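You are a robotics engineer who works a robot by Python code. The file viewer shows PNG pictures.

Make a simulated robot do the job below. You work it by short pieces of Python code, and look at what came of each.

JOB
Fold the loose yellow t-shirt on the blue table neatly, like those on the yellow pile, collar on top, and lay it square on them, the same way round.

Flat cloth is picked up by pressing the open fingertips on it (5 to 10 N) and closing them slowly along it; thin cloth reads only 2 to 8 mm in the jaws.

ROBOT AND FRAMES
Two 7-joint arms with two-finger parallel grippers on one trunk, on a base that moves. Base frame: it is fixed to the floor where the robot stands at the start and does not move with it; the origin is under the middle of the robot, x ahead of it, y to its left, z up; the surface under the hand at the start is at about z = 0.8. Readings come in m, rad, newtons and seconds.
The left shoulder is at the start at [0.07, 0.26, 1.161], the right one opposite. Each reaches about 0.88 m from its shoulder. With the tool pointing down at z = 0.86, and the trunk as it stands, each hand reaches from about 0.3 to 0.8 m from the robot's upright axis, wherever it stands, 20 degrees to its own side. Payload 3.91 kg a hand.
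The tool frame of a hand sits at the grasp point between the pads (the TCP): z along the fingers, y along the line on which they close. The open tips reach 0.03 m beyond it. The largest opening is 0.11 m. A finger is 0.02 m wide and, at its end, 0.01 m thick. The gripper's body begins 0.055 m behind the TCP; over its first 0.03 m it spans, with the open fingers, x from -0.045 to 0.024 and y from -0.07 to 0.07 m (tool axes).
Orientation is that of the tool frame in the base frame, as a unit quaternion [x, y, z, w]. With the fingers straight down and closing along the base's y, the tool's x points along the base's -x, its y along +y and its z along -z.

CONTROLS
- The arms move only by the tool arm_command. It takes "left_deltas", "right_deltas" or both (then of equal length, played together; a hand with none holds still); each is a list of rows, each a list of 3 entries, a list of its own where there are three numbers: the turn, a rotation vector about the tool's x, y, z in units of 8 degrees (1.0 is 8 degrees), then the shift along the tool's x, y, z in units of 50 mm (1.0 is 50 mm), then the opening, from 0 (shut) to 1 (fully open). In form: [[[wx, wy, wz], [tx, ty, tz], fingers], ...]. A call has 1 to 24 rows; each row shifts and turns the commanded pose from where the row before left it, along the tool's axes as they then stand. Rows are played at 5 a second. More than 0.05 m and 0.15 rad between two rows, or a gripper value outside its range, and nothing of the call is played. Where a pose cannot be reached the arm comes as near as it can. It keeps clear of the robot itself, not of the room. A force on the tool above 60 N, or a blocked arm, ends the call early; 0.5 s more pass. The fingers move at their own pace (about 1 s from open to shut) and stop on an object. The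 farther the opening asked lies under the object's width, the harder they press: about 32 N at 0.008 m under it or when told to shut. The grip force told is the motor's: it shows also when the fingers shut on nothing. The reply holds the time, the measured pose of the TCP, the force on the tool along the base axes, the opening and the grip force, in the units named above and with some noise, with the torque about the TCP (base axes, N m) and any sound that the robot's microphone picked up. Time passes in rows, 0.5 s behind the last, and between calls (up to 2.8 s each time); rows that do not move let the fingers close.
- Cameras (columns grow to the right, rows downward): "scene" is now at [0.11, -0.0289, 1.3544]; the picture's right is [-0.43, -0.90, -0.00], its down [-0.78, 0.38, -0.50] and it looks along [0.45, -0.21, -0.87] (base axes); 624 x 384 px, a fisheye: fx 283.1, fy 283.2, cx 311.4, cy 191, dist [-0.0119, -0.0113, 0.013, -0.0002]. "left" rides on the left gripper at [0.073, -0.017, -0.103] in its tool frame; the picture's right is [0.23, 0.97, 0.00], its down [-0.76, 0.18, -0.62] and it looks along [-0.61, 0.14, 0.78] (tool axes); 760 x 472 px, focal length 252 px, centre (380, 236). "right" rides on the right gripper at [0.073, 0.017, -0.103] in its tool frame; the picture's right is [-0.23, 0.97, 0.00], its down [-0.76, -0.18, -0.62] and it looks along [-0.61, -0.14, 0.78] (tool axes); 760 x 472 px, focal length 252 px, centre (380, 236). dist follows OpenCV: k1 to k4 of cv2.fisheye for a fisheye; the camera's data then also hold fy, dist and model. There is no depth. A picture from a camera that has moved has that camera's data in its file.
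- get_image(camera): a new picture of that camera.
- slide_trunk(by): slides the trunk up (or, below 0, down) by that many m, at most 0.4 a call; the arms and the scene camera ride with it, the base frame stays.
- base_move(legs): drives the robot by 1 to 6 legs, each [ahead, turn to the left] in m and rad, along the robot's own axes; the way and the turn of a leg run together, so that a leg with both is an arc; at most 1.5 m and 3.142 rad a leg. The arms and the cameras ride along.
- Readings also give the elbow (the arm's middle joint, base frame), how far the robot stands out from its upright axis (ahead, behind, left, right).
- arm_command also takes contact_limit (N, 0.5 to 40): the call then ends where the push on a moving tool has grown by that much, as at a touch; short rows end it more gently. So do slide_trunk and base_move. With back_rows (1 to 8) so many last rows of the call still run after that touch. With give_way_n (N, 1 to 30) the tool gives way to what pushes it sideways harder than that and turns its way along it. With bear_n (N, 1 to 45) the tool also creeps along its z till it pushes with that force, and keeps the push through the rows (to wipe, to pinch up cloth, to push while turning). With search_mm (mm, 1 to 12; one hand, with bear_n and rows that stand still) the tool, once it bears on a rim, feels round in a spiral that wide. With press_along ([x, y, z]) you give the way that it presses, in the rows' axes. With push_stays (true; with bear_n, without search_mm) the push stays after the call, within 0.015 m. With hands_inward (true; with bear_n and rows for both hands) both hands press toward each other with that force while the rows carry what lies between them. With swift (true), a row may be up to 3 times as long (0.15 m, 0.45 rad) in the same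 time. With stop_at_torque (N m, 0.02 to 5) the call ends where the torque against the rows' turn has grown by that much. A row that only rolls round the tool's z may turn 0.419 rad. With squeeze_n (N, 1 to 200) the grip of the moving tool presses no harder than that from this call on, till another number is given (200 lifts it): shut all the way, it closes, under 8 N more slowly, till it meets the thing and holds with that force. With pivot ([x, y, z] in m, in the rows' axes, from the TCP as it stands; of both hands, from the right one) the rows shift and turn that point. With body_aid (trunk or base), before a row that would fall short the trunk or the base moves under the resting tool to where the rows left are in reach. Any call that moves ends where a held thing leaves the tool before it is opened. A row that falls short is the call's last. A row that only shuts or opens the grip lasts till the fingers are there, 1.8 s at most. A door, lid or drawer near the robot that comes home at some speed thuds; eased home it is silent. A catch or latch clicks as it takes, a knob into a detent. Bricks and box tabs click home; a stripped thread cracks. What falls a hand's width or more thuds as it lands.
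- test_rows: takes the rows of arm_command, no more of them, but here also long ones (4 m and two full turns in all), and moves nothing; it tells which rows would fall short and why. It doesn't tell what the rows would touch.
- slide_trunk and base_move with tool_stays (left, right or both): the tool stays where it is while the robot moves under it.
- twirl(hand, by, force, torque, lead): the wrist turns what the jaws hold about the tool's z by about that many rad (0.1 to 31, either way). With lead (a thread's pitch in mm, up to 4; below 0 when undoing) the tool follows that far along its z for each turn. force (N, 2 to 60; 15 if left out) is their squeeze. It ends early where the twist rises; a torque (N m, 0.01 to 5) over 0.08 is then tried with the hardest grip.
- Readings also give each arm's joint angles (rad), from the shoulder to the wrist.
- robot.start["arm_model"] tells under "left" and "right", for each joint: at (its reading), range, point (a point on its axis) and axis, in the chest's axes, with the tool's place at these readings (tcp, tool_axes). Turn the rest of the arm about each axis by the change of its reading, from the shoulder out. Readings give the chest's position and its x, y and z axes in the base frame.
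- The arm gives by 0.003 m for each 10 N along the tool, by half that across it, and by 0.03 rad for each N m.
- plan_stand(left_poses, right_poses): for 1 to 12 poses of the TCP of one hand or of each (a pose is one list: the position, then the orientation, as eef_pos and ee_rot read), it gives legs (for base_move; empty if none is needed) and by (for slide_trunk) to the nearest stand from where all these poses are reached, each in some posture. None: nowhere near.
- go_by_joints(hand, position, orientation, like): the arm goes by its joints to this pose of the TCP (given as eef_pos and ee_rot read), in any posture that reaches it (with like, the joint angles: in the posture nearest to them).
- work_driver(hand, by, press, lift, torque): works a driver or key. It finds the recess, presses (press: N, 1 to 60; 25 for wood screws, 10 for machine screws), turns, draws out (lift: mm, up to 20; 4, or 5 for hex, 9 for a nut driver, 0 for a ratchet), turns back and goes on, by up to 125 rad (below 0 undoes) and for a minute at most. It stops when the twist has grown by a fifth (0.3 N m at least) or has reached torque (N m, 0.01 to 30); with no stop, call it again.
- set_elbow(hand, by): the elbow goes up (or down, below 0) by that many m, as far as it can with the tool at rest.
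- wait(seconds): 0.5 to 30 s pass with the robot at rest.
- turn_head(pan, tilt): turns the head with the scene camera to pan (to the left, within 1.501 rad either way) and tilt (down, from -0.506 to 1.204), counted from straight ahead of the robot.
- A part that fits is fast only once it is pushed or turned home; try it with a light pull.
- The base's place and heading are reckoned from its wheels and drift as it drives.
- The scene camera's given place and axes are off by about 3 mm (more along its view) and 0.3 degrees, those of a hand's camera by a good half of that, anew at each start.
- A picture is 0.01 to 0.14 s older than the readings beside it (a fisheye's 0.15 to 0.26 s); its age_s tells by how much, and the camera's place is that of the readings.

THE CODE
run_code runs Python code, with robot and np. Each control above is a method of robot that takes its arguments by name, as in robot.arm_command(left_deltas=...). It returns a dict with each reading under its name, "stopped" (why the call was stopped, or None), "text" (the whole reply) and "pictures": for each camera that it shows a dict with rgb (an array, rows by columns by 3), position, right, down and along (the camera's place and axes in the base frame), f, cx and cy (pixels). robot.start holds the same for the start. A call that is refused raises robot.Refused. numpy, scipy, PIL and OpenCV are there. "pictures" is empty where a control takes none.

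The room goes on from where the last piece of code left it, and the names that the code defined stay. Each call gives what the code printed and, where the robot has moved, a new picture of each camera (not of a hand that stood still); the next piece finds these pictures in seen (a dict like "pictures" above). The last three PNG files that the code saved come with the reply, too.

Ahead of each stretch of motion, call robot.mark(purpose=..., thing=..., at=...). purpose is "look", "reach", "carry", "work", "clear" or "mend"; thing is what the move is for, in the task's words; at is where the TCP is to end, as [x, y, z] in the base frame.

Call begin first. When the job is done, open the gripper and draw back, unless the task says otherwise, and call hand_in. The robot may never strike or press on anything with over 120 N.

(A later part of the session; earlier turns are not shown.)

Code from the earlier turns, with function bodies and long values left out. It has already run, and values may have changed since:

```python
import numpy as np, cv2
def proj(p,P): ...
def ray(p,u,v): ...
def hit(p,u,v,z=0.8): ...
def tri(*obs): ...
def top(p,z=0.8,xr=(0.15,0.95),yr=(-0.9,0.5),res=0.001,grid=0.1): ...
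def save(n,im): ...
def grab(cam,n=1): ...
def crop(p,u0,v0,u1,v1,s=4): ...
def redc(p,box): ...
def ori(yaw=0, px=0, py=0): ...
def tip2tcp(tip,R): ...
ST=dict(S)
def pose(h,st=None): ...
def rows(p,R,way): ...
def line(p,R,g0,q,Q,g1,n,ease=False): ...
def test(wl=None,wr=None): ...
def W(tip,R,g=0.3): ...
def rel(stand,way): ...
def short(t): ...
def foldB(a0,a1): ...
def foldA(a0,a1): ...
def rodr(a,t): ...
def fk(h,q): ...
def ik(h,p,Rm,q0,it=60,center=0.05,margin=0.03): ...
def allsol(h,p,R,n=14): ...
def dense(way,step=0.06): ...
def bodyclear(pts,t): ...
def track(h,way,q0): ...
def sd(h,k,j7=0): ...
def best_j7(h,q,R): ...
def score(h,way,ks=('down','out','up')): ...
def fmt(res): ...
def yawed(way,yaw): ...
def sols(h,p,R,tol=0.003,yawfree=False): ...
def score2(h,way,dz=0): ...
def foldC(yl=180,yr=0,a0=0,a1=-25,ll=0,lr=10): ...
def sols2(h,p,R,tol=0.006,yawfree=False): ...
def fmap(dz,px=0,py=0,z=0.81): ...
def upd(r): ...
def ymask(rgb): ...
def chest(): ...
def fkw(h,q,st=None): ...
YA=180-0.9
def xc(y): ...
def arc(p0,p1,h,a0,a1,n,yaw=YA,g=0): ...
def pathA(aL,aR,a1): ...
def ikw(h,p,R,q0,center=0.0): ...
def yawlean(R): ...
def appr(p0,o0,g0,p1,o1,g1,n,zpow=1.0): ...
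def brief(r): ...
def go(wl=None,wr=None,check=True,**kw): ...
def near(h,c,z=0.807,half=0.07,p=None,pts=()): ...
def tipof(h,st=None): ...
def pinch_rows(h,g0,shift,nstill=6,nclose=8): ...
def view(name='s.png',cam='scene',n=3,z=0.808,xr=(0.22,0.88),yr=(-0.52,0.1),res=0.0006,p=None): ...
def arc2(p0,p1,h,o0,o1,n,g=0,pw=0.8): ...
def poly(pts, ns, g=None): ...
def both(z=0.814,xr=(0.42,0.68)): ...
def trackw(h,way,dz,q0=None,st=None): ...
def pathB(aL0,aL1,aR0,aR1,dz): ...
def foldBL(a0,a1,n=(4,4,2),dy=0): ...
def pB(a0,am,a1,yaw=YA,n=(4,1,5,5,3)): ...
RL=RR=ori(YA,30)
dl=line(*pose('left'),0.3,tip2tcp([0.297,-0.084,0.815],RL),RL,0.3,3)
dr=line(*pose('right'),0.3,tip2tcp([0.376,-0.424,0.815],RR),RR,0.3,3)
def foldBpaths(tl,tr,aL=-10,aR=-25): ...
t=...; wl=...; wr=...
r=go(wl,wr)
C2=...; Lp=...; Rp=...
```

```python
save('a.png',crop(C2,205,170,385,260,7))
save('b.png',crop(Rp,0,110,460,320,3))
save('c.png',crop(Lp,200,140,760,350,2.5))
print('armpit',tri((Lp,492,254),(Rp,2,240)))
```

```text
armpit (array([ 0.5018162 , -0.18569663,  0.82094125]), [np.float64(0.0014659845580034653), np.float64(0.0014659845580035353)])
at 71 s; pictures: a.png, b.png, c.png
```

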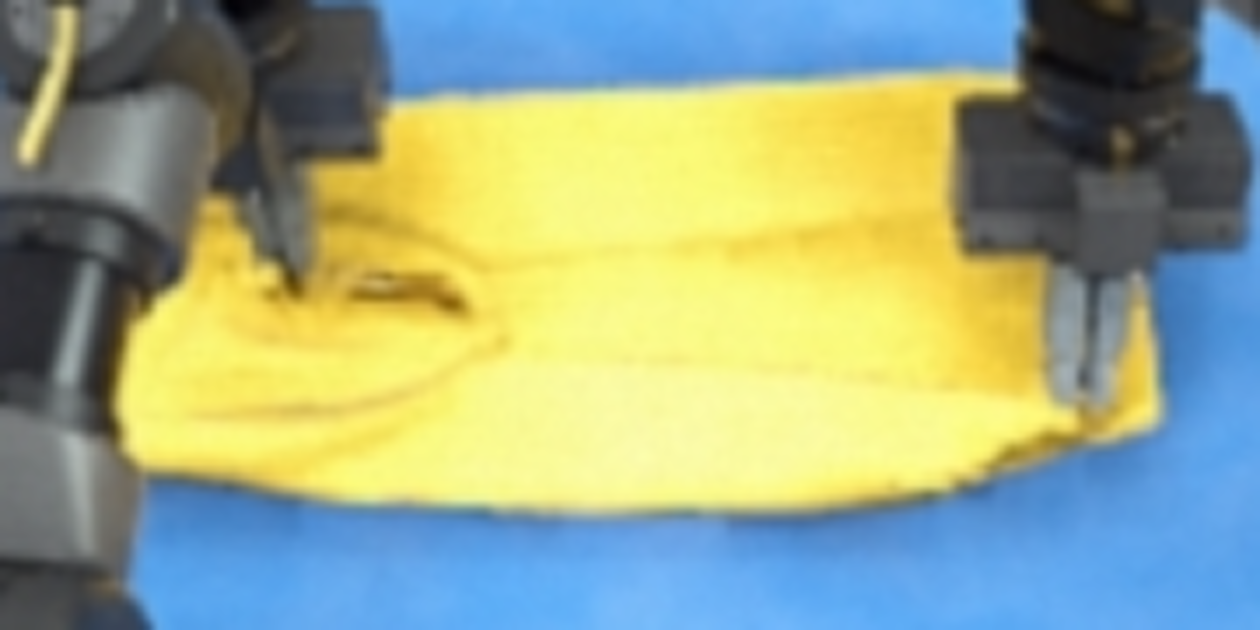

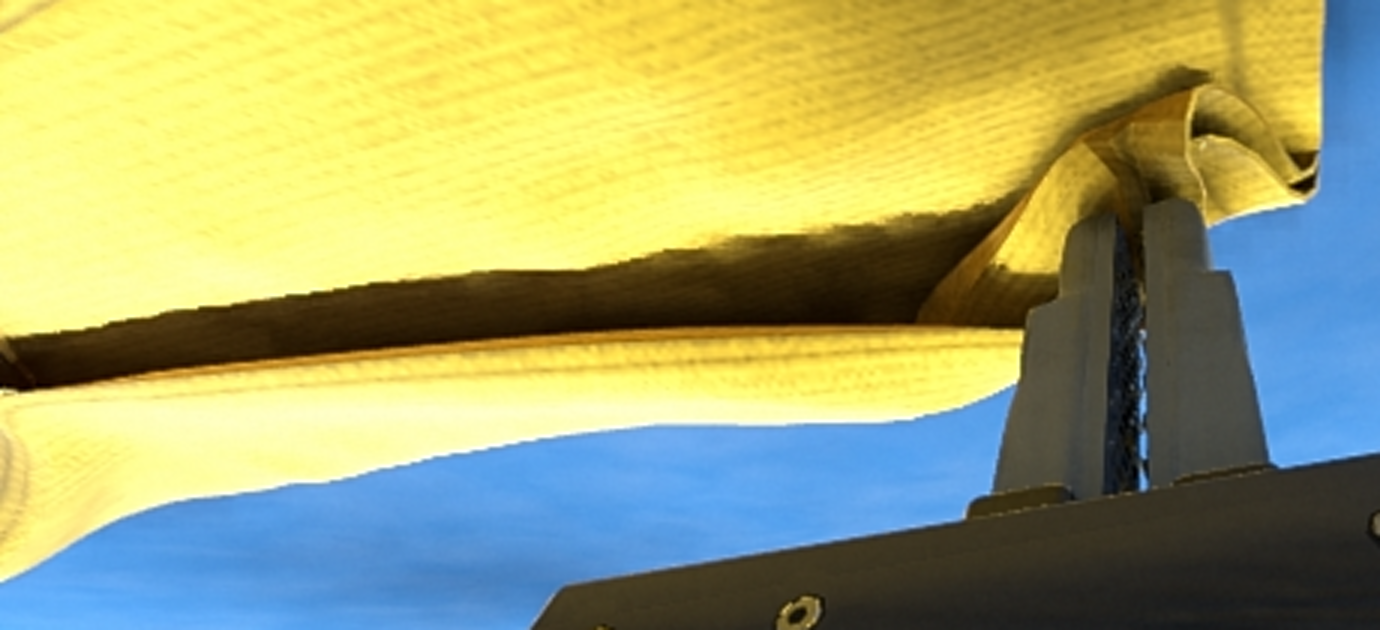

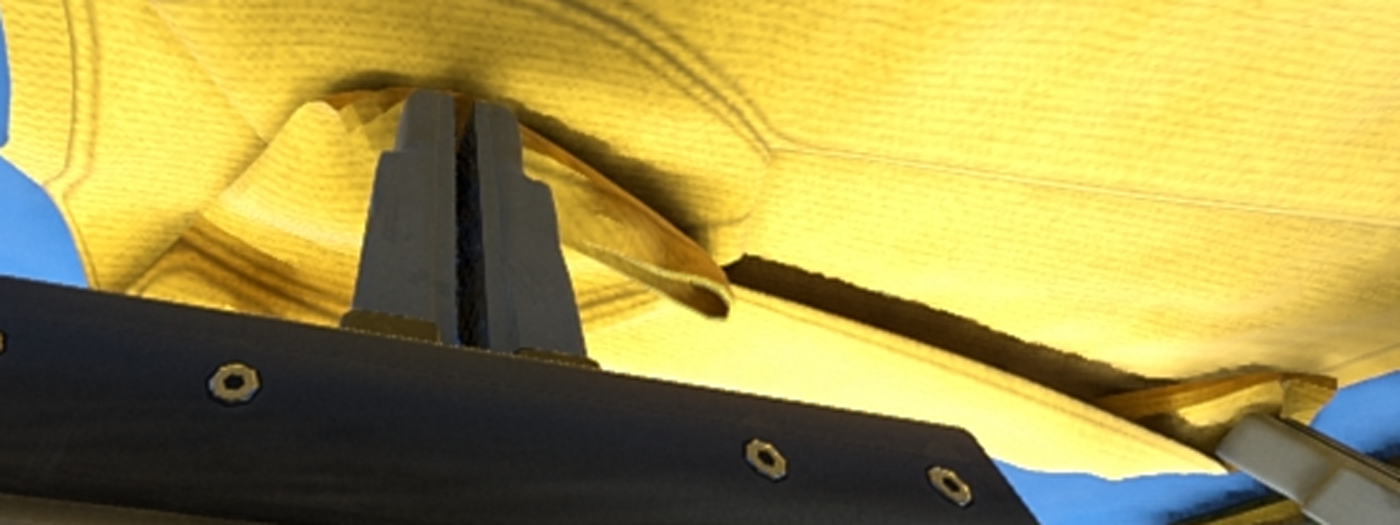

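```python
wl=poly([(tipof('left'),(YA,-10,0),0),([0.556,-0.085,0.831],(YA,-11,0),0),([0.574,-0.083,0.828],(YA,-12,0),0)],[3,3])
robot.mark(purpose="work",thing="fold the near side of the yellow t-shirt",at=wl[-1][0].tolist())
r=go(wl,None)
if r: Lp,Rp=both(xr=(0.40,0.66)); C2=view(z=0.812)
```

```text
t 72.3 stopped None
  left tip [ 0.5741 -0.0827  0.8279] ypp [179.  -11.9  -0. ] F [-0.9, -0.7, -0.4] gap 0.0029 grip 16.9 q [0.503, -0.04, 0.141, 1.169, -0.316, -1.885, -2.813] el [0.312, -0.051, 1.044]
  right tip [ 0.4694 -0.4187  0.8233] ypp [179.6 -26.4  -0.3] F [-0.1, 0.7, 0.2] gap 0.0036 grip 16.8 q [1.208, -0.257, -2.424, 0.463, -1.246, 0.768, -0.878] el [0.38, -0.457, 1.211]
   ["left joints allow a turn about the tool's z of: [1.047, -2.618]", 'robot x, y, heading: [0.0051, -0.2648, -0.131]']
at 73 s; pictures: scene, left, a.png, s.png
```

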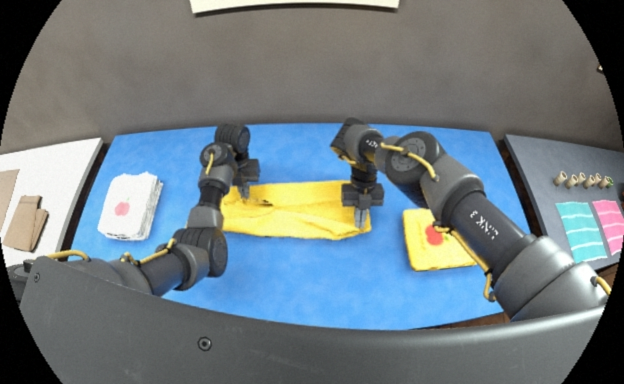

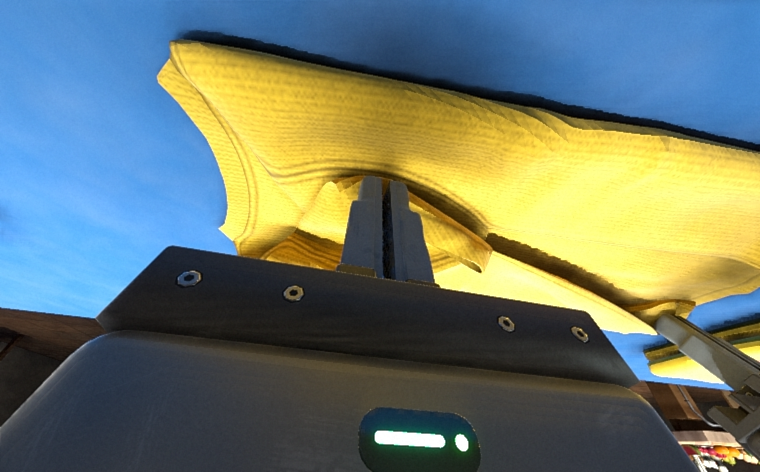

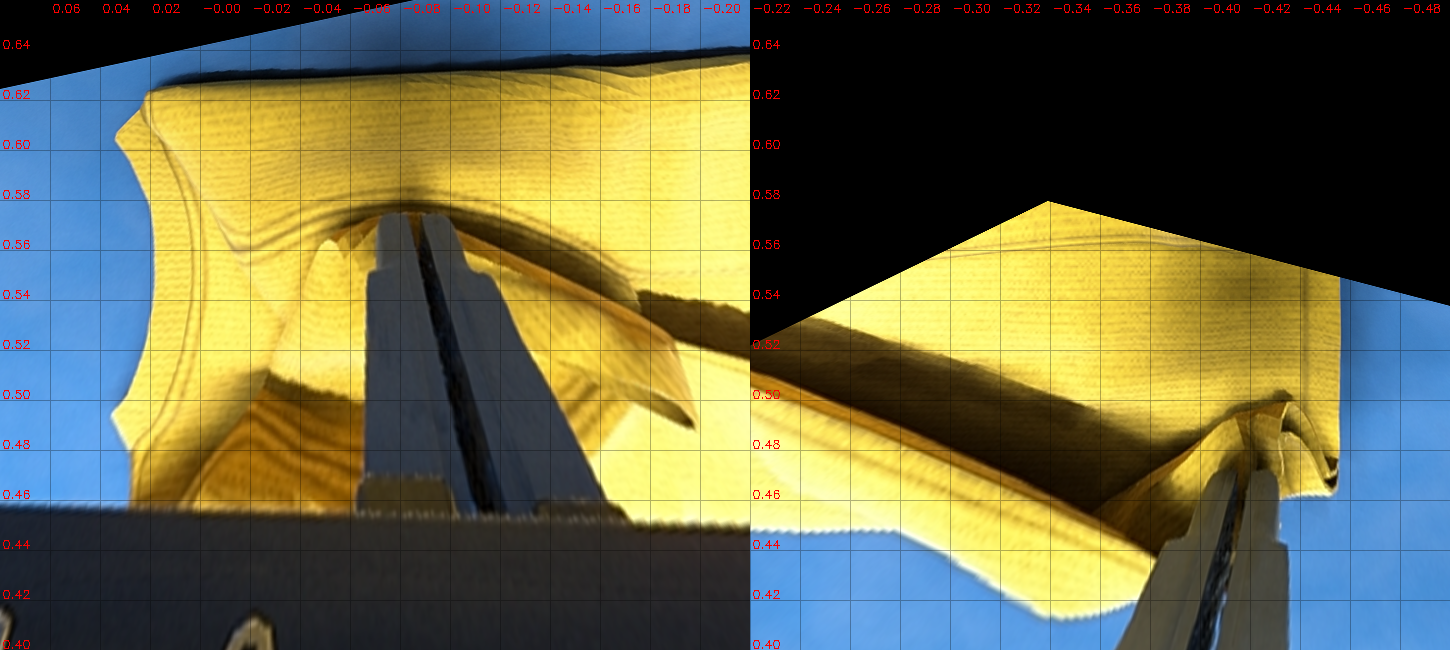

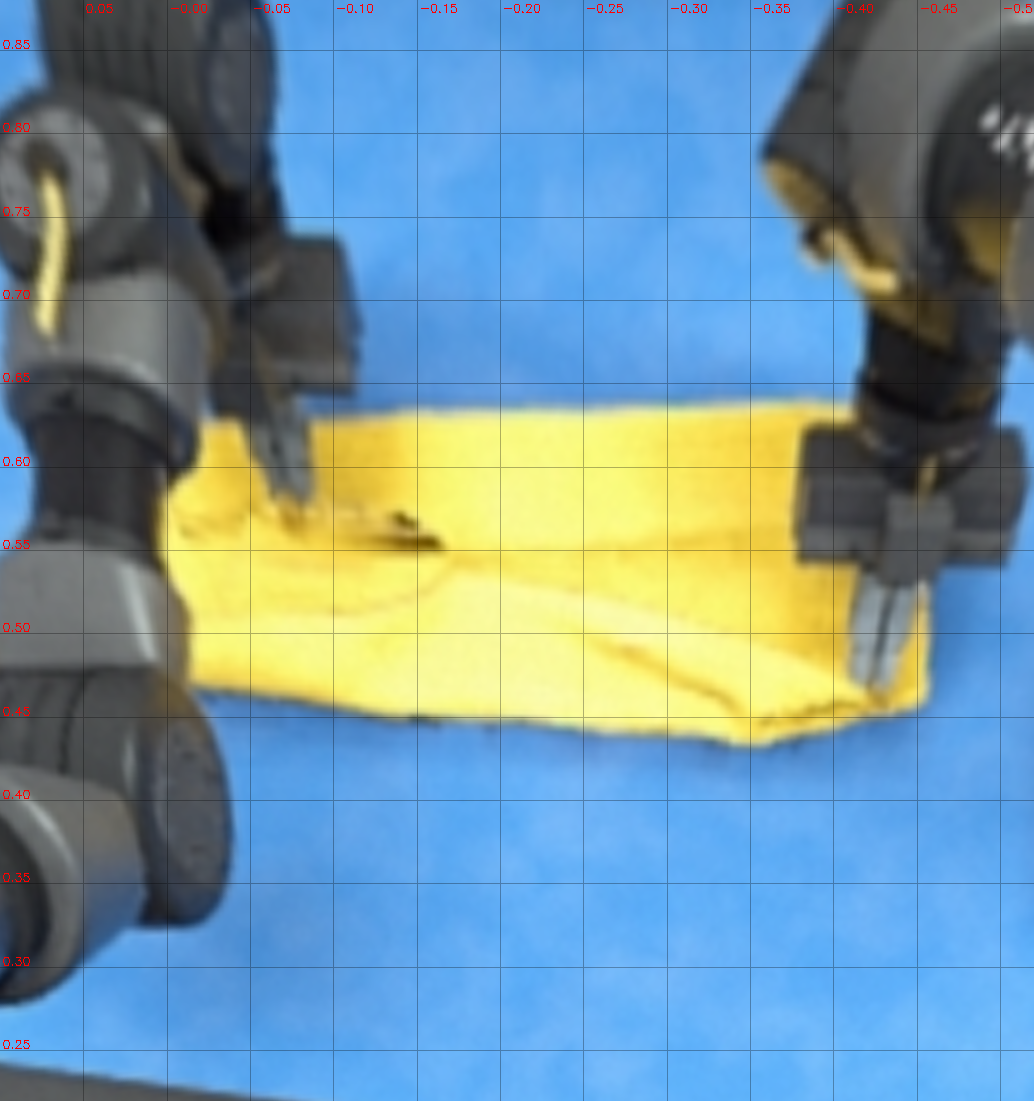

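```python
tr=tipof('right')
wr=poly([(tr,(YA,-26,0),0.03),(tr+[0.006,0,-0.001],(YA,-25,0),0.13),([0.495,-0.423,0.8195],(YA,-20,0),0.17),([0.545,-0.428,0.818],(YA,-10,0),0.17),([0.565,-0.428,0.855],(YA,0,0),0.3)],[2,4,6,4])
robot.mark(purpose="clear",thing="near hem corner of the yellow t-shirt",at=wr[-1][0].tolist())
r=go(None,wr,squeeze_n=15)
if r: Lp,Rp=both(xr=(0.40,0.66)); C2=view(z=0.812)
```

```text
t 77.2 stopped None
  left tip [ 0.5738 -0.0828  0.8281] ypp [179.  -11.8  -0. ] F [-0.2, 0.2, 0.0] gap 0.0029 grip 16.6 q [0.501, -0.04, 0.141, 1.169, -0.314, -1.883, -2.813] el [0.312, -0.051, 1.044]
  right tip [ 0.5654 -0.428   0.8549] ypp [ 1.789e+02  1.000e-01 -2.000e-01] F [-0.5, -0.1, 0.6] gap 0.0326 grip 0.1 q [1.356, 0.021, -2.053, 0.984, -1.049, 0.072, -0.646] el [0.405, -0.557, 1.266]
   ["right joints allow a turn about the tool's z of: [4.189, -2.618]", 'robot x, y, heading: [0.0051, -0.2648, -0.131]']
at 77 s; pictures: scene, right, a.png, s.png
```

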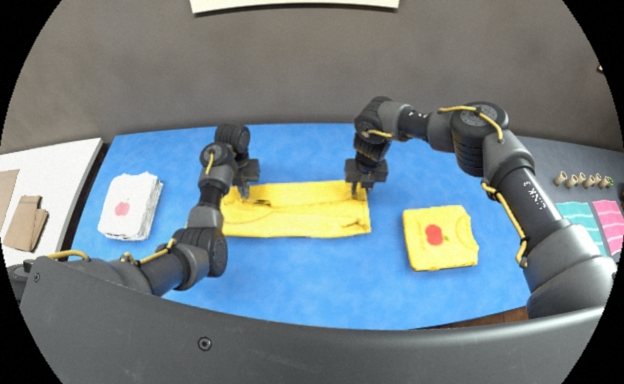

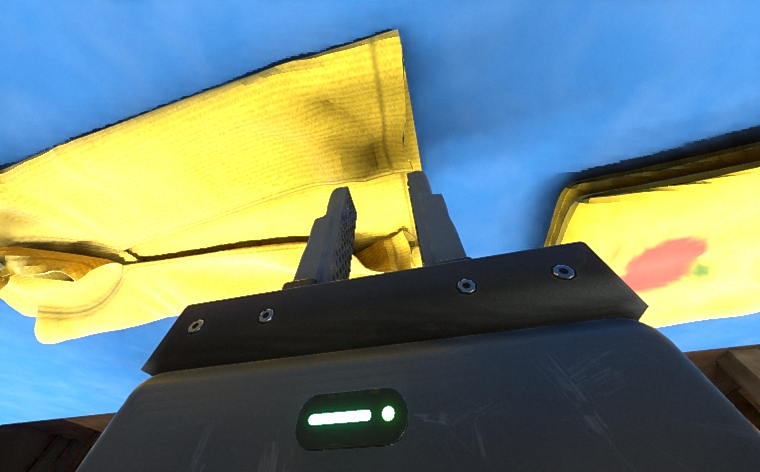

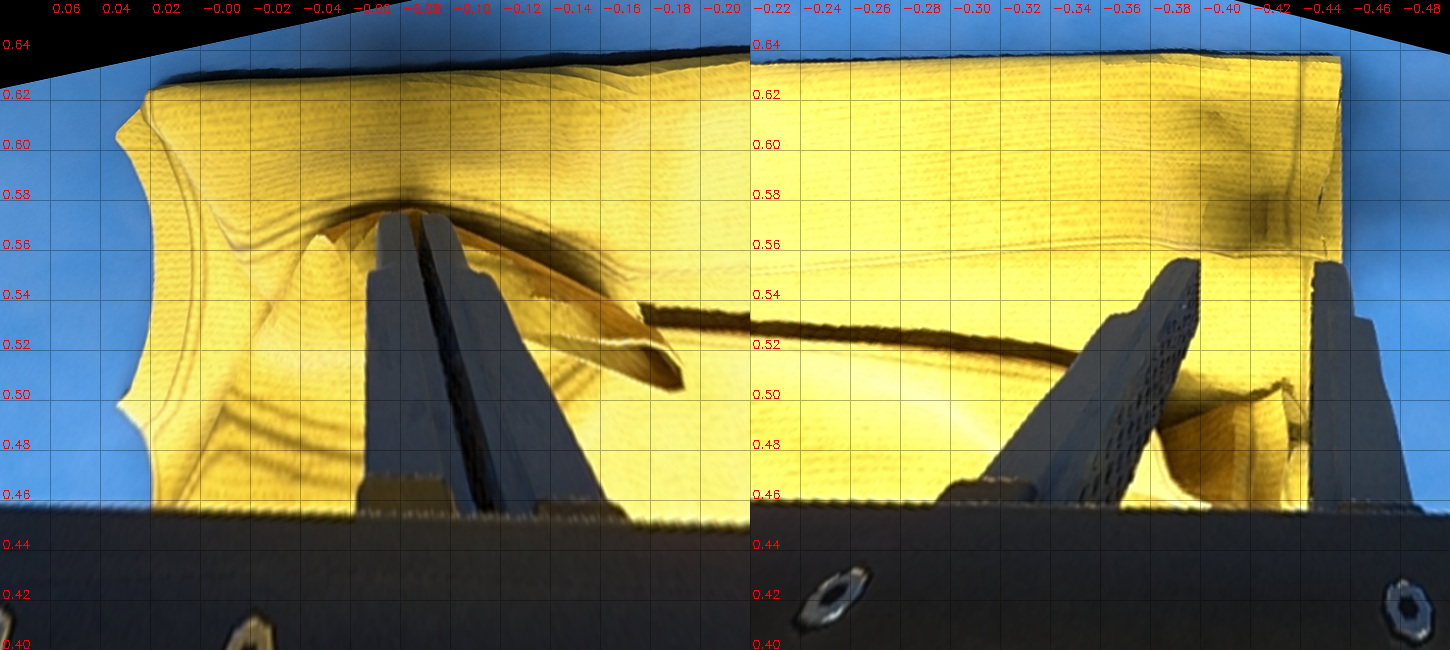

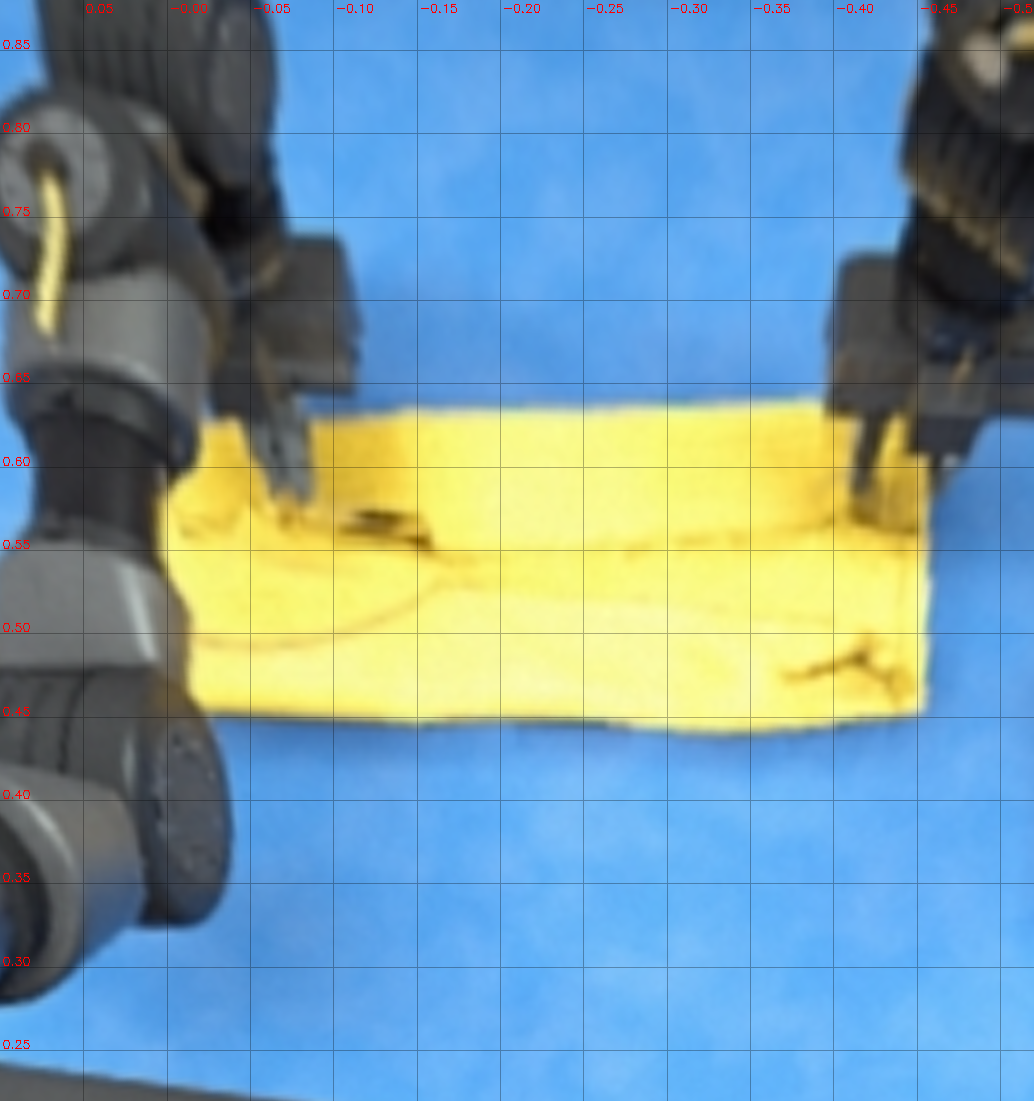

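```python
tl,tr=tipof('left'),tipof('right')
wr=poly([(tr,(YA,0,0),.3),([0.465,-0.420,0.856],(YA,-5,0),.14),([0.451,-0.420,0.838],(YA,-6,0),.14),([0.453,-0.420,0.819],(YA,-6,0),.14),([0.485,-0.422,0.8165],(YA,-6,0),.14),([0.545,-0.427,0.8155],(YA,-4,0),.14),([0.56,-0.43,0.865],(YA,5,0),.3)],[5,2,2,4,6,4])
wl=poly([(tl,(YA,-12,0),0.03),(tl+[0.003,0,-0.001],(YA,-12,0),0.16),([0.598,-0.083,0.8245],(YA,-9,0),0.2),([0.635,-0.083,0.823],(YA,-2,0),0.22),([0.645,-0.09,0.865],(YA,6,0),0.3)],[3,6,8,6])
robot.mark(purpose="work",thing="smooth the near side of the yellow t-shirt",at=wr[-1][0].tolist())
r=go(wl,wr)
if r: Lp,Rp=both(xr=(0.40,0.66)); C2=view(z=0.812)
```

```text
t 82.5 stopped None
  left tip [ 0.6453 -0.0893  0.8645] ypp [179.4   5.8  -0. ] F [-0.4, -0.2, -0.1] gap 0.0317 grip 0.1 q [0.539, -0.002, 0.106, 1.236, -0.534, -1.688, -2.588] el [0.326, -0.039, 1.052]
  right tip [ 0.5596 -0.4303  0.8654] ypp [1.792e+02 4.600e+00 1.000e-01] F [0.1, 0.1, 0.2] gap 0.0326 grip 0.1 q [1.368, 0.106, -1.997, 1.176, -1.035, -0.087, -0.581] el [0.403, -0.589, 1.272]
   ["left joints allow a turn about the tool's z of: [1.396, -6.283]", "right joints allow a turn about the tool's z of: [4.014, -2.793]", 'robot x, y, heading: [0.0051, -0.2648, -0.131]']
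at 83 s; pictures: scene, right, left, a.png, s.png
```

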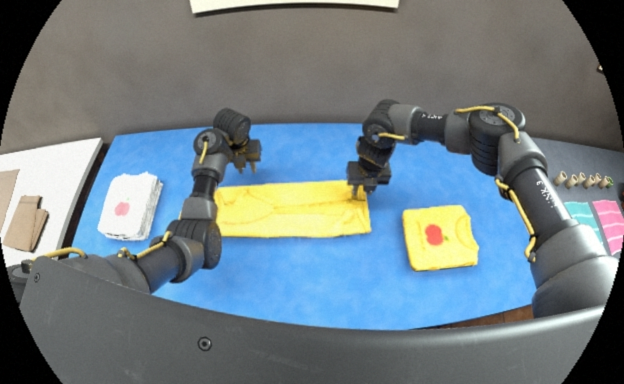

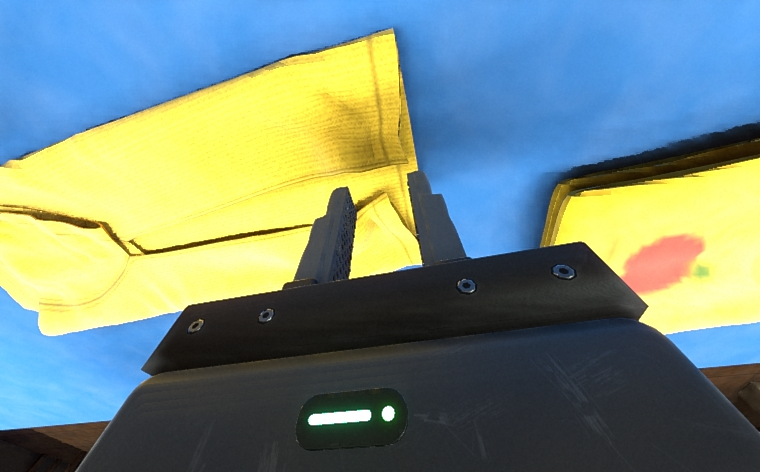

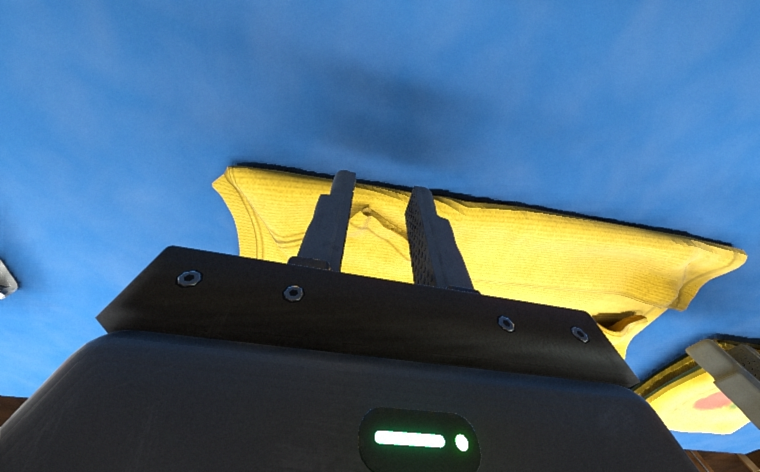

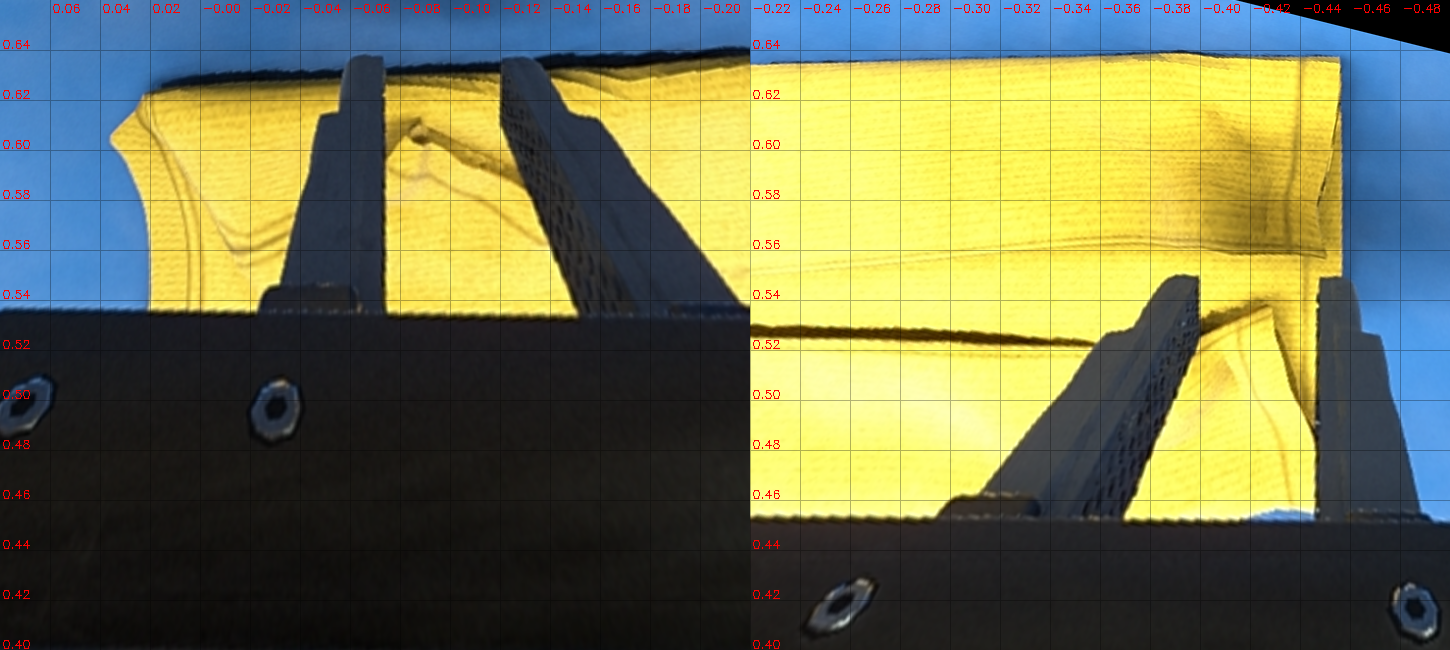

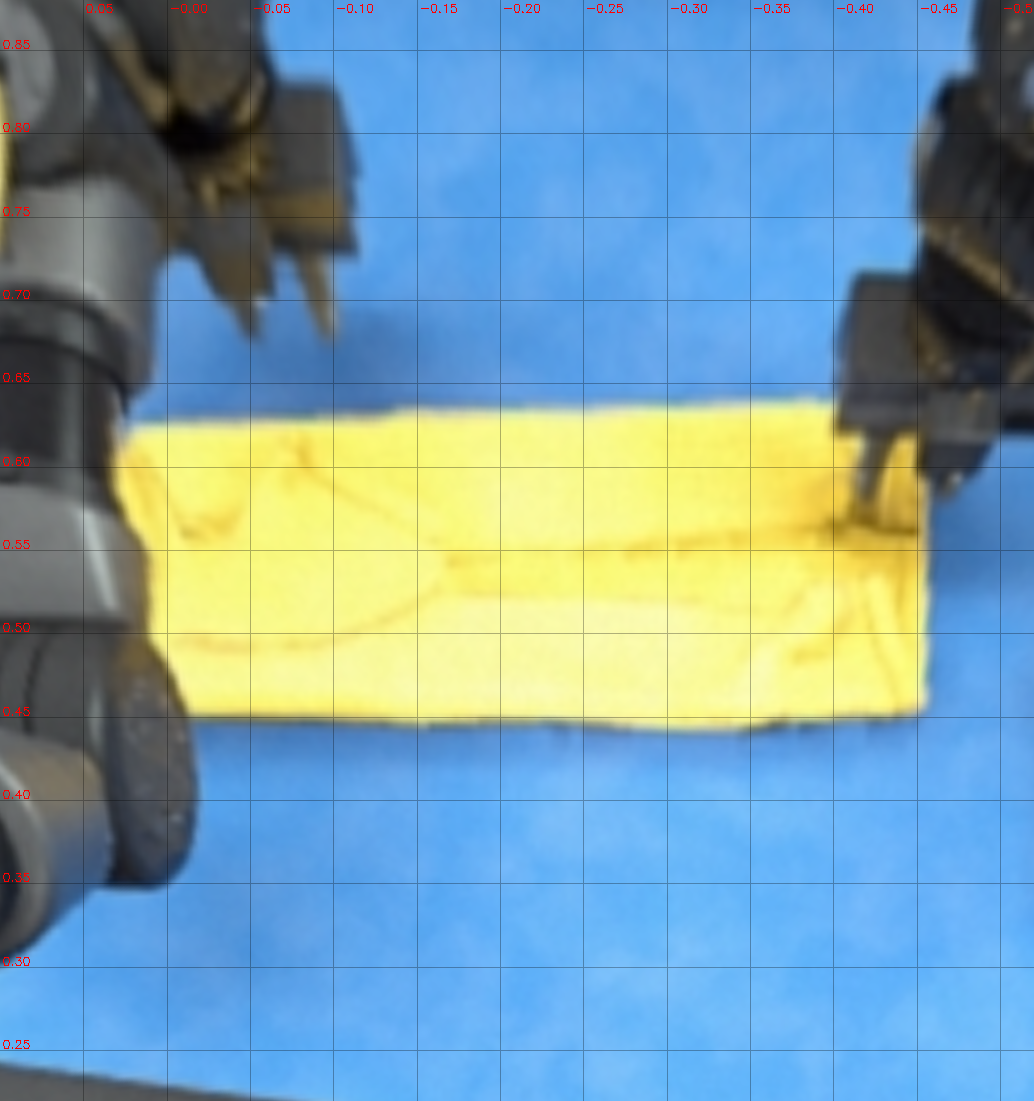

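```python
c0=chest(); print(c0, tipof('left'), tipof('right'))
def C_paths(fl=10,nl=25,pyA=(8,28),pyA2=(-15,0),pyE=(8,28)):
    L1=poly([([0.626,-0.42,0.85],(YA,fl,0),.3),([0.626,-0.42,0.808],(YA,fl,0),.3),([0.626,-0.40,0.84],(YA,fl,0),0),([0.622,-0.225,0.985],(YA,fl,pyA[0]),0)],[1,1,4])
    R1=poly([([0.476,-0.42,0.85],(YA,nl,0),.3),([0.476,-0.42,0.808],(YA,nl,0),.3),([0.476,-0.40,0.84],(YA,nl,0),0),([0.472,-0.225,0.985],(YA,nl,pyA[1]),0)],[1,1,4])
    L2=poly([(([0.622,-0.225,0.985]),(YA,fl,pyA[0]),0),([0.622,-0.224,0.985],(YA,fl,pyA[0]),0),([0.618,-0.04,0.84],(YA,fl,pyE[0]),0),([0.618,0.03,0.83],(YA,fl,pyE[0]),0)],[1,4,2])
    R2=poly([(([0.472,-0.225,0.985]),(YA,nl,pyA[1]),0),([0.472,-0.224,0.985],(YA,nl,pyA[1]),0),([0.468,-0.04,0.84],(YA,nl,pyE[1]),0),([0.468,0.03,0.83],(YA,nl,pyE[1]+8),0)],[1,4,2])
    return L1,R1,L2,R2
for dz in [0.05,0.10,0.15]:
  for h1,h2,pyA in [(-18,6,(-5,25)),(-16,10,(-10,20))]:
    L1,R1,L2,R2=C_paths(pyA=pyA)
    print('dz',dz,h1,h2)
    for nm,h,w,hd in [('L1','left',L1,h1),('R1','right',R1,h1),('L2','left',L2,h2),('R2','right',R2,h2)]:
        print('   ',nm,fmt(score2(h,rel((c0[0],c0[1],hd,dz),w),dz)))
```

```text
(np.float64(0.0033), np.float64(-0.262), np.float64(-7.505747116213785), np.float64(0.1996)) [ 0.64525502 -0.08931529  0.86445596] [ 0.55959886 -0.43025684  0.86539609]
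dz 0.05 -18 6
    L1  e0.000 m0.27 c0.13 z1.18 j3 -2.1..-2.0 j7 -0.2..0.0
    R1  e0.000 m0.27 c0.13 z1.18 j3 -2.0..-1.7 j7 -0.1..0.2
    L2  e0.000 m0.29 c0.13 z1.22 j3 -2.2..-2.0 j7 -0.7..-0.3
    R2  e0.000 m0.18 c0.11 z1.08 j3 -1.9..-1.7 j7 -0.1..0.7
dz 0.05 -16 10
    L1  e0.000 m0.22 c0.13 z1.17 j3 -2.0..-2.0 j7 -0.3..-0.0
    R1  e0.000 m0.23 c0.12 z1.18 j3 -2.0..-1.8 j7 -0.1..0.3
    L2  e0.000 m0.26 c0.12 z1.21 j3 -2.1..-2.0 j7 -0.7..-0.4
    R2  e0.000 m0.20 c0.12 z1.09 j3 -2.0..-1.7 j7 0.0..0.8
dz 0.1 -18 6
    L1  e0.000 m0.24 c0.13 z1.18 j3 -2.0..-1.9 j7 -0.4..-0.0
    R1  e0.000 m0.27 c0.13 z1.16 j3 -1.9..-1.7 j7 -0.3..0.1 |  e0.000 m0.03 c0.02 z0.90 j3 -0.9..-0.5 j7 -2.9..-2.4
    L2  e0.000 m0.30 c0.13 z1.22 j3 -2.1..-2.0 j7 -0.7..-0.3
    R2  e0.000 m0.20 c0.10 z1.08 j3 -2.0..-1.7 j7 -0.4..0.6
dz 0.1 -16 10
    L1  e0.000 m0.14 c0.12 z1.16 j3 -1.9..-1.6 j7 -0.6..-0.1
    R1  e0.000 m0.23 c0.13 z1.17 j3 -1.9..-1.8 j7 -0.3..0.2 |  e0.000 m0.03 c0.02 z0.90 j3 -0.9..-0.5 j7 -2.6..-2.3
    L2  e0.000 m0.26 c0.13 z1.22 j3 -2.1..-2.0 j7 -0.8..-0.4
    R2  e0.000 m0.24 c0.11 z1.08 j3 -2.1..-1.7 j7 -0.2..0.8
dz 0.15 -18 6
    L1  e0.000 m0.16 c0.11 z1.20 j3 -2.1..-1.9 j7 -0.3..-0.1 |  e0.000 m0.10 c0.11 z1.16 j3 -1.9..-1.1 j7 -1.0..-0.1
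    R1  e0.000 m0.28 c0.13 z1.14 j3 -1.8..-1.7 j7 -0.6..-0.1 |  e0.000 m0.03 c0.02 z0.96 j3 -0.9..-0.5 j7 -3.0..-1.9
    L2  e0.000 m0.30 c0.13 z1.23 j3 -2.0..-2.0 j7 -0.9..-0.4 |  e0.000 m0.06 c0.08 z1.02 j3 -0.7..-0.4 j7 2.5..2.9
    R2  e0.000 m0.20 c0.09 z1.09 j3 -2.0..-1.7 j7 -0.6..0.5 |  e0.000 m0.16 c0.05 z0.95 j3 -1.1..-0.8 j7 -2.6..-1.6
dz 0.15 -16 10
    L1  e0.000 m0.07 c0.10 z1.20 j3 -2.4..-1.9 j7 -0.3..-0.1
    R1  e0.000 m0.25 c0.13 z1.14 j3 -1.8..-1.8 j7 -0.6..0.1 |  e0.000 m0.03 c0.02 z0.96 j3 -0.8..-0.5 j7 -2.5..-1.9
    L2  e0.000 m0.26 c0.13 z1.22 j3 -2.0..-1.9 j7 -0.9..-0.5
    R2  e0.000 m0.27 c0.10 z1.09 j3 -2.1..-1.7 j7 -0.5..0.7 |  e0.000 m0.09 c0.06 z0.95 j3 -1.1..-0.8 j7 -2.4..-1.5
at 83 s; pictures: none, as the robot has not moved
```

```python
robot.mark(purpose="reach",thing="hem of the yellow t-shirt",at=[0.62,-0.42,0.88])
r=upd(robot.set_elbow(hand='left',by=0.21)); brief(r)
if ST['left_joint angles'][2]<-1.2:
    r=upd(robot.slide_trunk(by=-0.12,tool_stays='both')); brief(r)
    r=upd(robot.base_move(legs=[[0,-0.183]])); brief(r); print(chest())
```

```text
t 84.2 stopped None
  left tip [ 0.6455 -0.0892  0.8642] ypp [1.795e+02 5.800e+00 1.000e-01] F [-0.4, 0.0, 0.0] gap 0.0317 grip 0.0 q [0.747, 0.157, -0.093, 0.911, -1.457, -1.403, -1.587] el [0.388, 0.006, 1.108]
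  right tip [ 0.5598 -0.4305  0.8653] ypp [1.792e+02 4.600e+00 1.000e-01] F [-0.4, 0.1, 0.0] gap 0.0326 grip 0.0 q [1.367, 0.105, -1.997, 1.173, -1.035, -0.087, -0.583] el [0.403, -0.589, 1.272]
   ['left hand out of reach, approached as far as the arm can: row 1', 'robot x, y, heading: [0.0051, -0.2648, -0.131]']
at 84 s; pictures: scene
```

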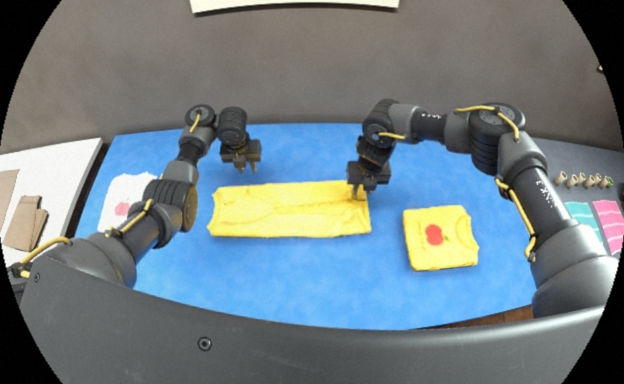

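```python
q0=np.array(ST['left_joint angles'])
for tgt,a in [([0.62,-0.21,0.93],12),([0.62,-0.21,0.97],12),([0.60,-0.2,0.95],20)]:
    q1,e,m,_=ikw('left',np.array(tgt),ori(YA,a),[1.5,0.1,-2.0,1.1,-1.0,-0.1,-0.5],center=0.05); print(tgt,a,q1.round(2),round(e,4),round(m,2))
    A_=fkw('left',q0)[0]; B_=fkw('left',q1)[0]
    for t in np.linspace(0,1,7):
        p,R,pts=fkw('left',q0+(q1-q0)*t); d=np.linalg.norm(np.cross(p-A_,(B_-A_)/np.linalg.norm(B_-A_)))
        print('  ',p.round(3),R.apply([0,0,1]).round(2),pts[3].round(2),round(d,2))
C3=view(z=0.812)
```

```text
[0.62, -0.21, 0.93] 12 [ 1.38  0.21 -1.88  1.24 -1.1  -0.26 -0.42] 0.0 0.36
   [ 0.643 -0.089  0.894] [ 0.1   0.   -0.99] [0.39 0.01 1.11] 0.0
   [ 0.673 -0.15   0.936] [ 0.23 -0.03 -0.97] [ 0.41 -0.    1.14] 0.05
   [ 0.682 -0.204  0.964] [ 0.32 -0.08 -0.95] [ 0.43 -0.01  1.17] 0.07
   [ 0.675 -0.245  0.975] [ 0.35 -0.12 -0.93] [ 0.45 -0.01  1.19] 0.07
   [ 0.658 -0.263  0.969] [ 0.34 -0.13 -0.93] [ 0.46 -0.02  1.22] 0.05
   [ 0.638 -0.252  0.951] [ 0.28 -0.09 -0.95] [ 0.47 -0.02  1.25] 0.03
   [ 0.62 -0.21  0.93] [ 0.21  0.   -0.98] [ 0.48 -0.01  1.28] 0.0
[0.62, -0.21, 0.97] 12 [ 1.5   0.21 -1.96  1.34 -1.1  -0.18 -0.31] 0.0 0.36
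   [ 0.643 -0.089  0.894] [ 0.1   0.   -0.99] [0.39 0.01 1.11] 0.0
   [ 0.681 -0.156  0.95 ] [ 0.26 -0.05 -0.96] [ 0.42 -0.    1.14] 0.05
   [ 0.693 -0.217  0.99 ] [ 0.36 -0.11 -0.93] [ 0.44 -0.01  1.18] 0.08
   [ 0.683 -0.263  1.009] [ 0.39 -0.16 -0.91] [ 0.46 -0.02  1.21] 0.07
   [ 0.663 -0.281  1.007] [ 0.37 -0.17 -0.91] [ 0.47 -0.02  1.25] 0.06
   [ 0.64  -0.264  0.989] [ 0.3  -0.12 -0.95] [ 0.48 -0.02  1.29] 0.03
   [ 0.62 -0.21  0.97] [ 0.21 -0.   -0.98] [ 0.48 -0.01  1.32] 0.0
[0.6, -0.2, 0.95] 20 [ 1.43  0.28 -1.92  1.51 -1.1  -0.46 -0.24] 0.0 0.36
   [ 0.643 -0.089  0.894] [ 0.1   0.   -0.99] [0.39 0.01 1.11] 0.0
   [ 0.683 -0.143  0.951] [ 0.28 -0.   -0.96] [0.41 0.   1.14] 0.07
   [ 0.697 -0.197  0.992] [ 0.41 -0.04 -0.91] [ 0.43 -0.    1.17] 0.1
   [ 0.688 -0.241  1.011] [ 0.48 -0.09 -0.87] [ 0.45 -0.    1.2 ] 0.11
   [ 0.664 -0.262  1.005] [ 0.48 -0.12 -0.87] [ 0.46 -0.    1.23] 0.09
   [ 0.633 -0.25   0.981] [ 0.43 -0.09 -0.9 ] [0.47 0.01 1.26] 0.05
   [ 0.6  -0.2   0.95] [ 0.34  0.   -0.94] [0.48 0.01 1.3 ] 0.0
at 84 s; pictures: s.png
```

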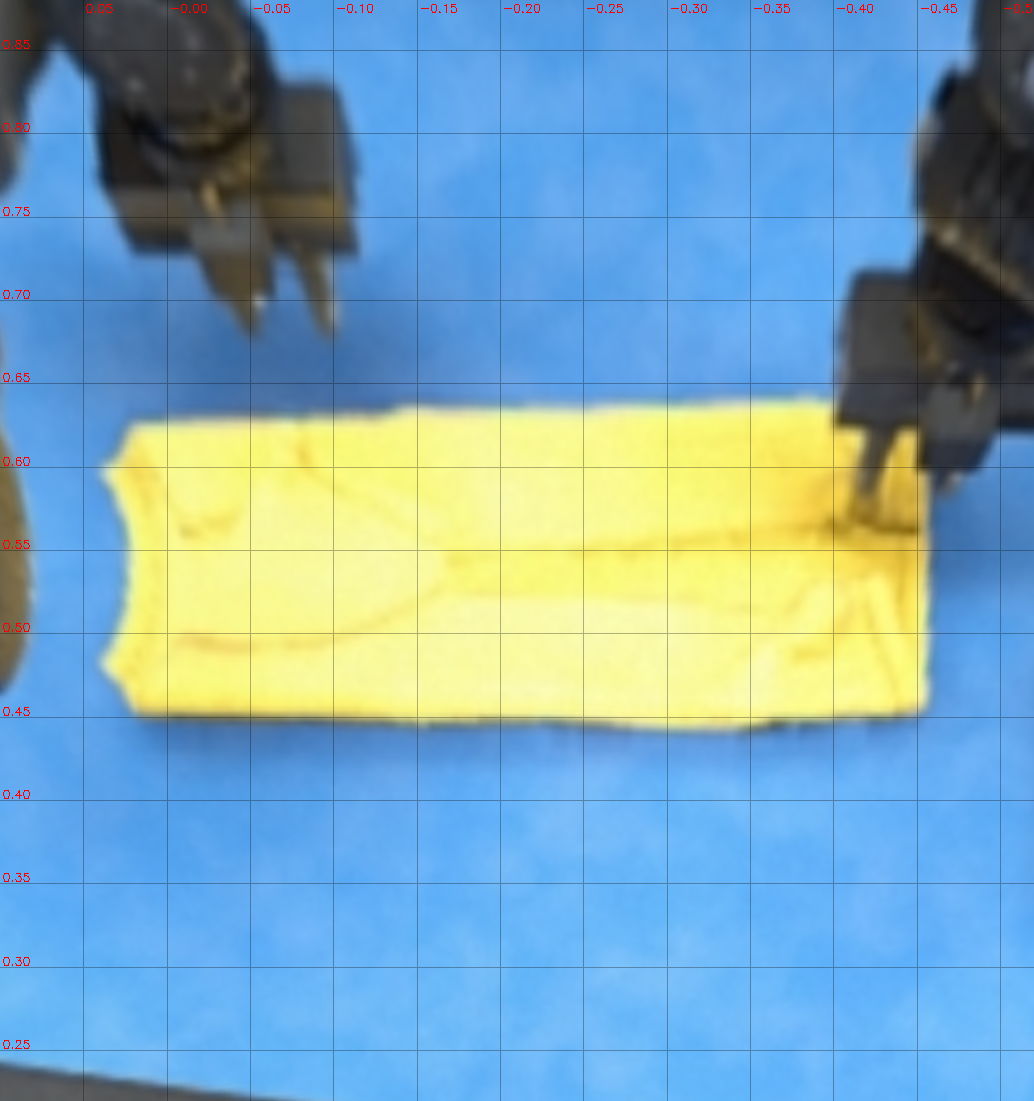

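```python
tgt=[0.62,-0.19,0.93]
q1,e,m,_=ikw('left',np.array(tgt),ori(YA,12),[1.5,0.1,-2.0,1.1,-1.0,-0.1,-0.5],center=0.05)
robot.mark(purpose="reach",thing="hem of the yellow t-shirt",at=tgt)
r=upd(robot.go_by_joints(hand='left',position=tgt,orientation=ori(YA,12).as_quat().tolist(),like=q1.tolist())); brief(r)
if ST['left_joint angles'][2]<-1.2:
    r=upd(robot.slide_trunk(by=-0.12,tool_stays='both')); brief(r)
    r=upd(robot.base_move(legs=[[0,-0.183]])); brief(r); print(chest())
    C3=view(z=0.812)
```

```text
t 87.4 stopped None
  left tip [ 0.6264 -0.1903  0.9003] ypp [ 1.793e+02  1.210e+01 -1.000e-01] F [-0.3, 0.1, 0.3] gap 0.0317 grip 0.1 q [1.375, 0.262, -1.855, 1.286, -1.11, -0.283, -0.435] el [0.477, 0.008, 1.28]
  right tip [ 0.5596 -0.4304  0.8651] ypp [1.792e+02 4.600e+00 1.000e-01] F [0.1, -0.1, 0.0] gap 0.0326 grip 0.1 q [1.367, 0.106, -1.997, 1.175, -1.037, -0.087, -0.583] el [0.403, -0.589, 1.271]
   ['robot x, y, heading: [0.0051, -0.2648, -0.131]']
t 89.9 stopped None
  left tip [ 0.6268 -0.1905  0.9007] ypp [ 1.792e+02  1.210e+01 -1.000e-01] F [-0.8, -0.1, 0.3] gap 0.0317 grip 0.1 q [1.576, 0.309, -1.761, 1.471, -1.325, -0.18, -0.295] el [0.484, 0.024, 1.236]
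  right tip [ 0.5594 -0.4306  0.8656] ypp [179.2   4.7   0.2] F [-0.1, 0.2, 0.2] gap 0.0326 grip 0.0 q [1.587, 0.175, -1.909, 1.424, -1.201, -0.009, -0.429] el [0.409, -0.615, 1.236]
   ['robot x, y, heading: [0.0051, -0.2648, -0.131]']
t 91.6 stopped None
  left tip [ 0.6293 -0.3061  0.9008] ypp [168.3  11.9  -2.4] F [-0.5, 0.0, 0.2] gap 0.0317 grip 0.1 q [1.576, 0.309, -1.761, 1.471, -1.325, -0.18, -0.293] el [0.529, -0.069, 1.236]
  right tip [ 0.5192 -0.5293  0.8647] ypp [168.6   4.7  -0.6] F [-0.2, 0.1, 0.4] gap 0.0326 grip 0.0 q [1.585, 0.175, -1.911, 1.422, -1.199, -0.009, -0.431] el [0.337, -0.683, 1.235]
   ['robot x, y, heading: [0.0009, -0.2622, -0.314]']
(np.float64(0.0038), np.float64(-0.2614), np.float64(-17.99087476710785), np.float64(0.07879999999999998))
at 92 s; pictures: scene, right, left, s.png
```

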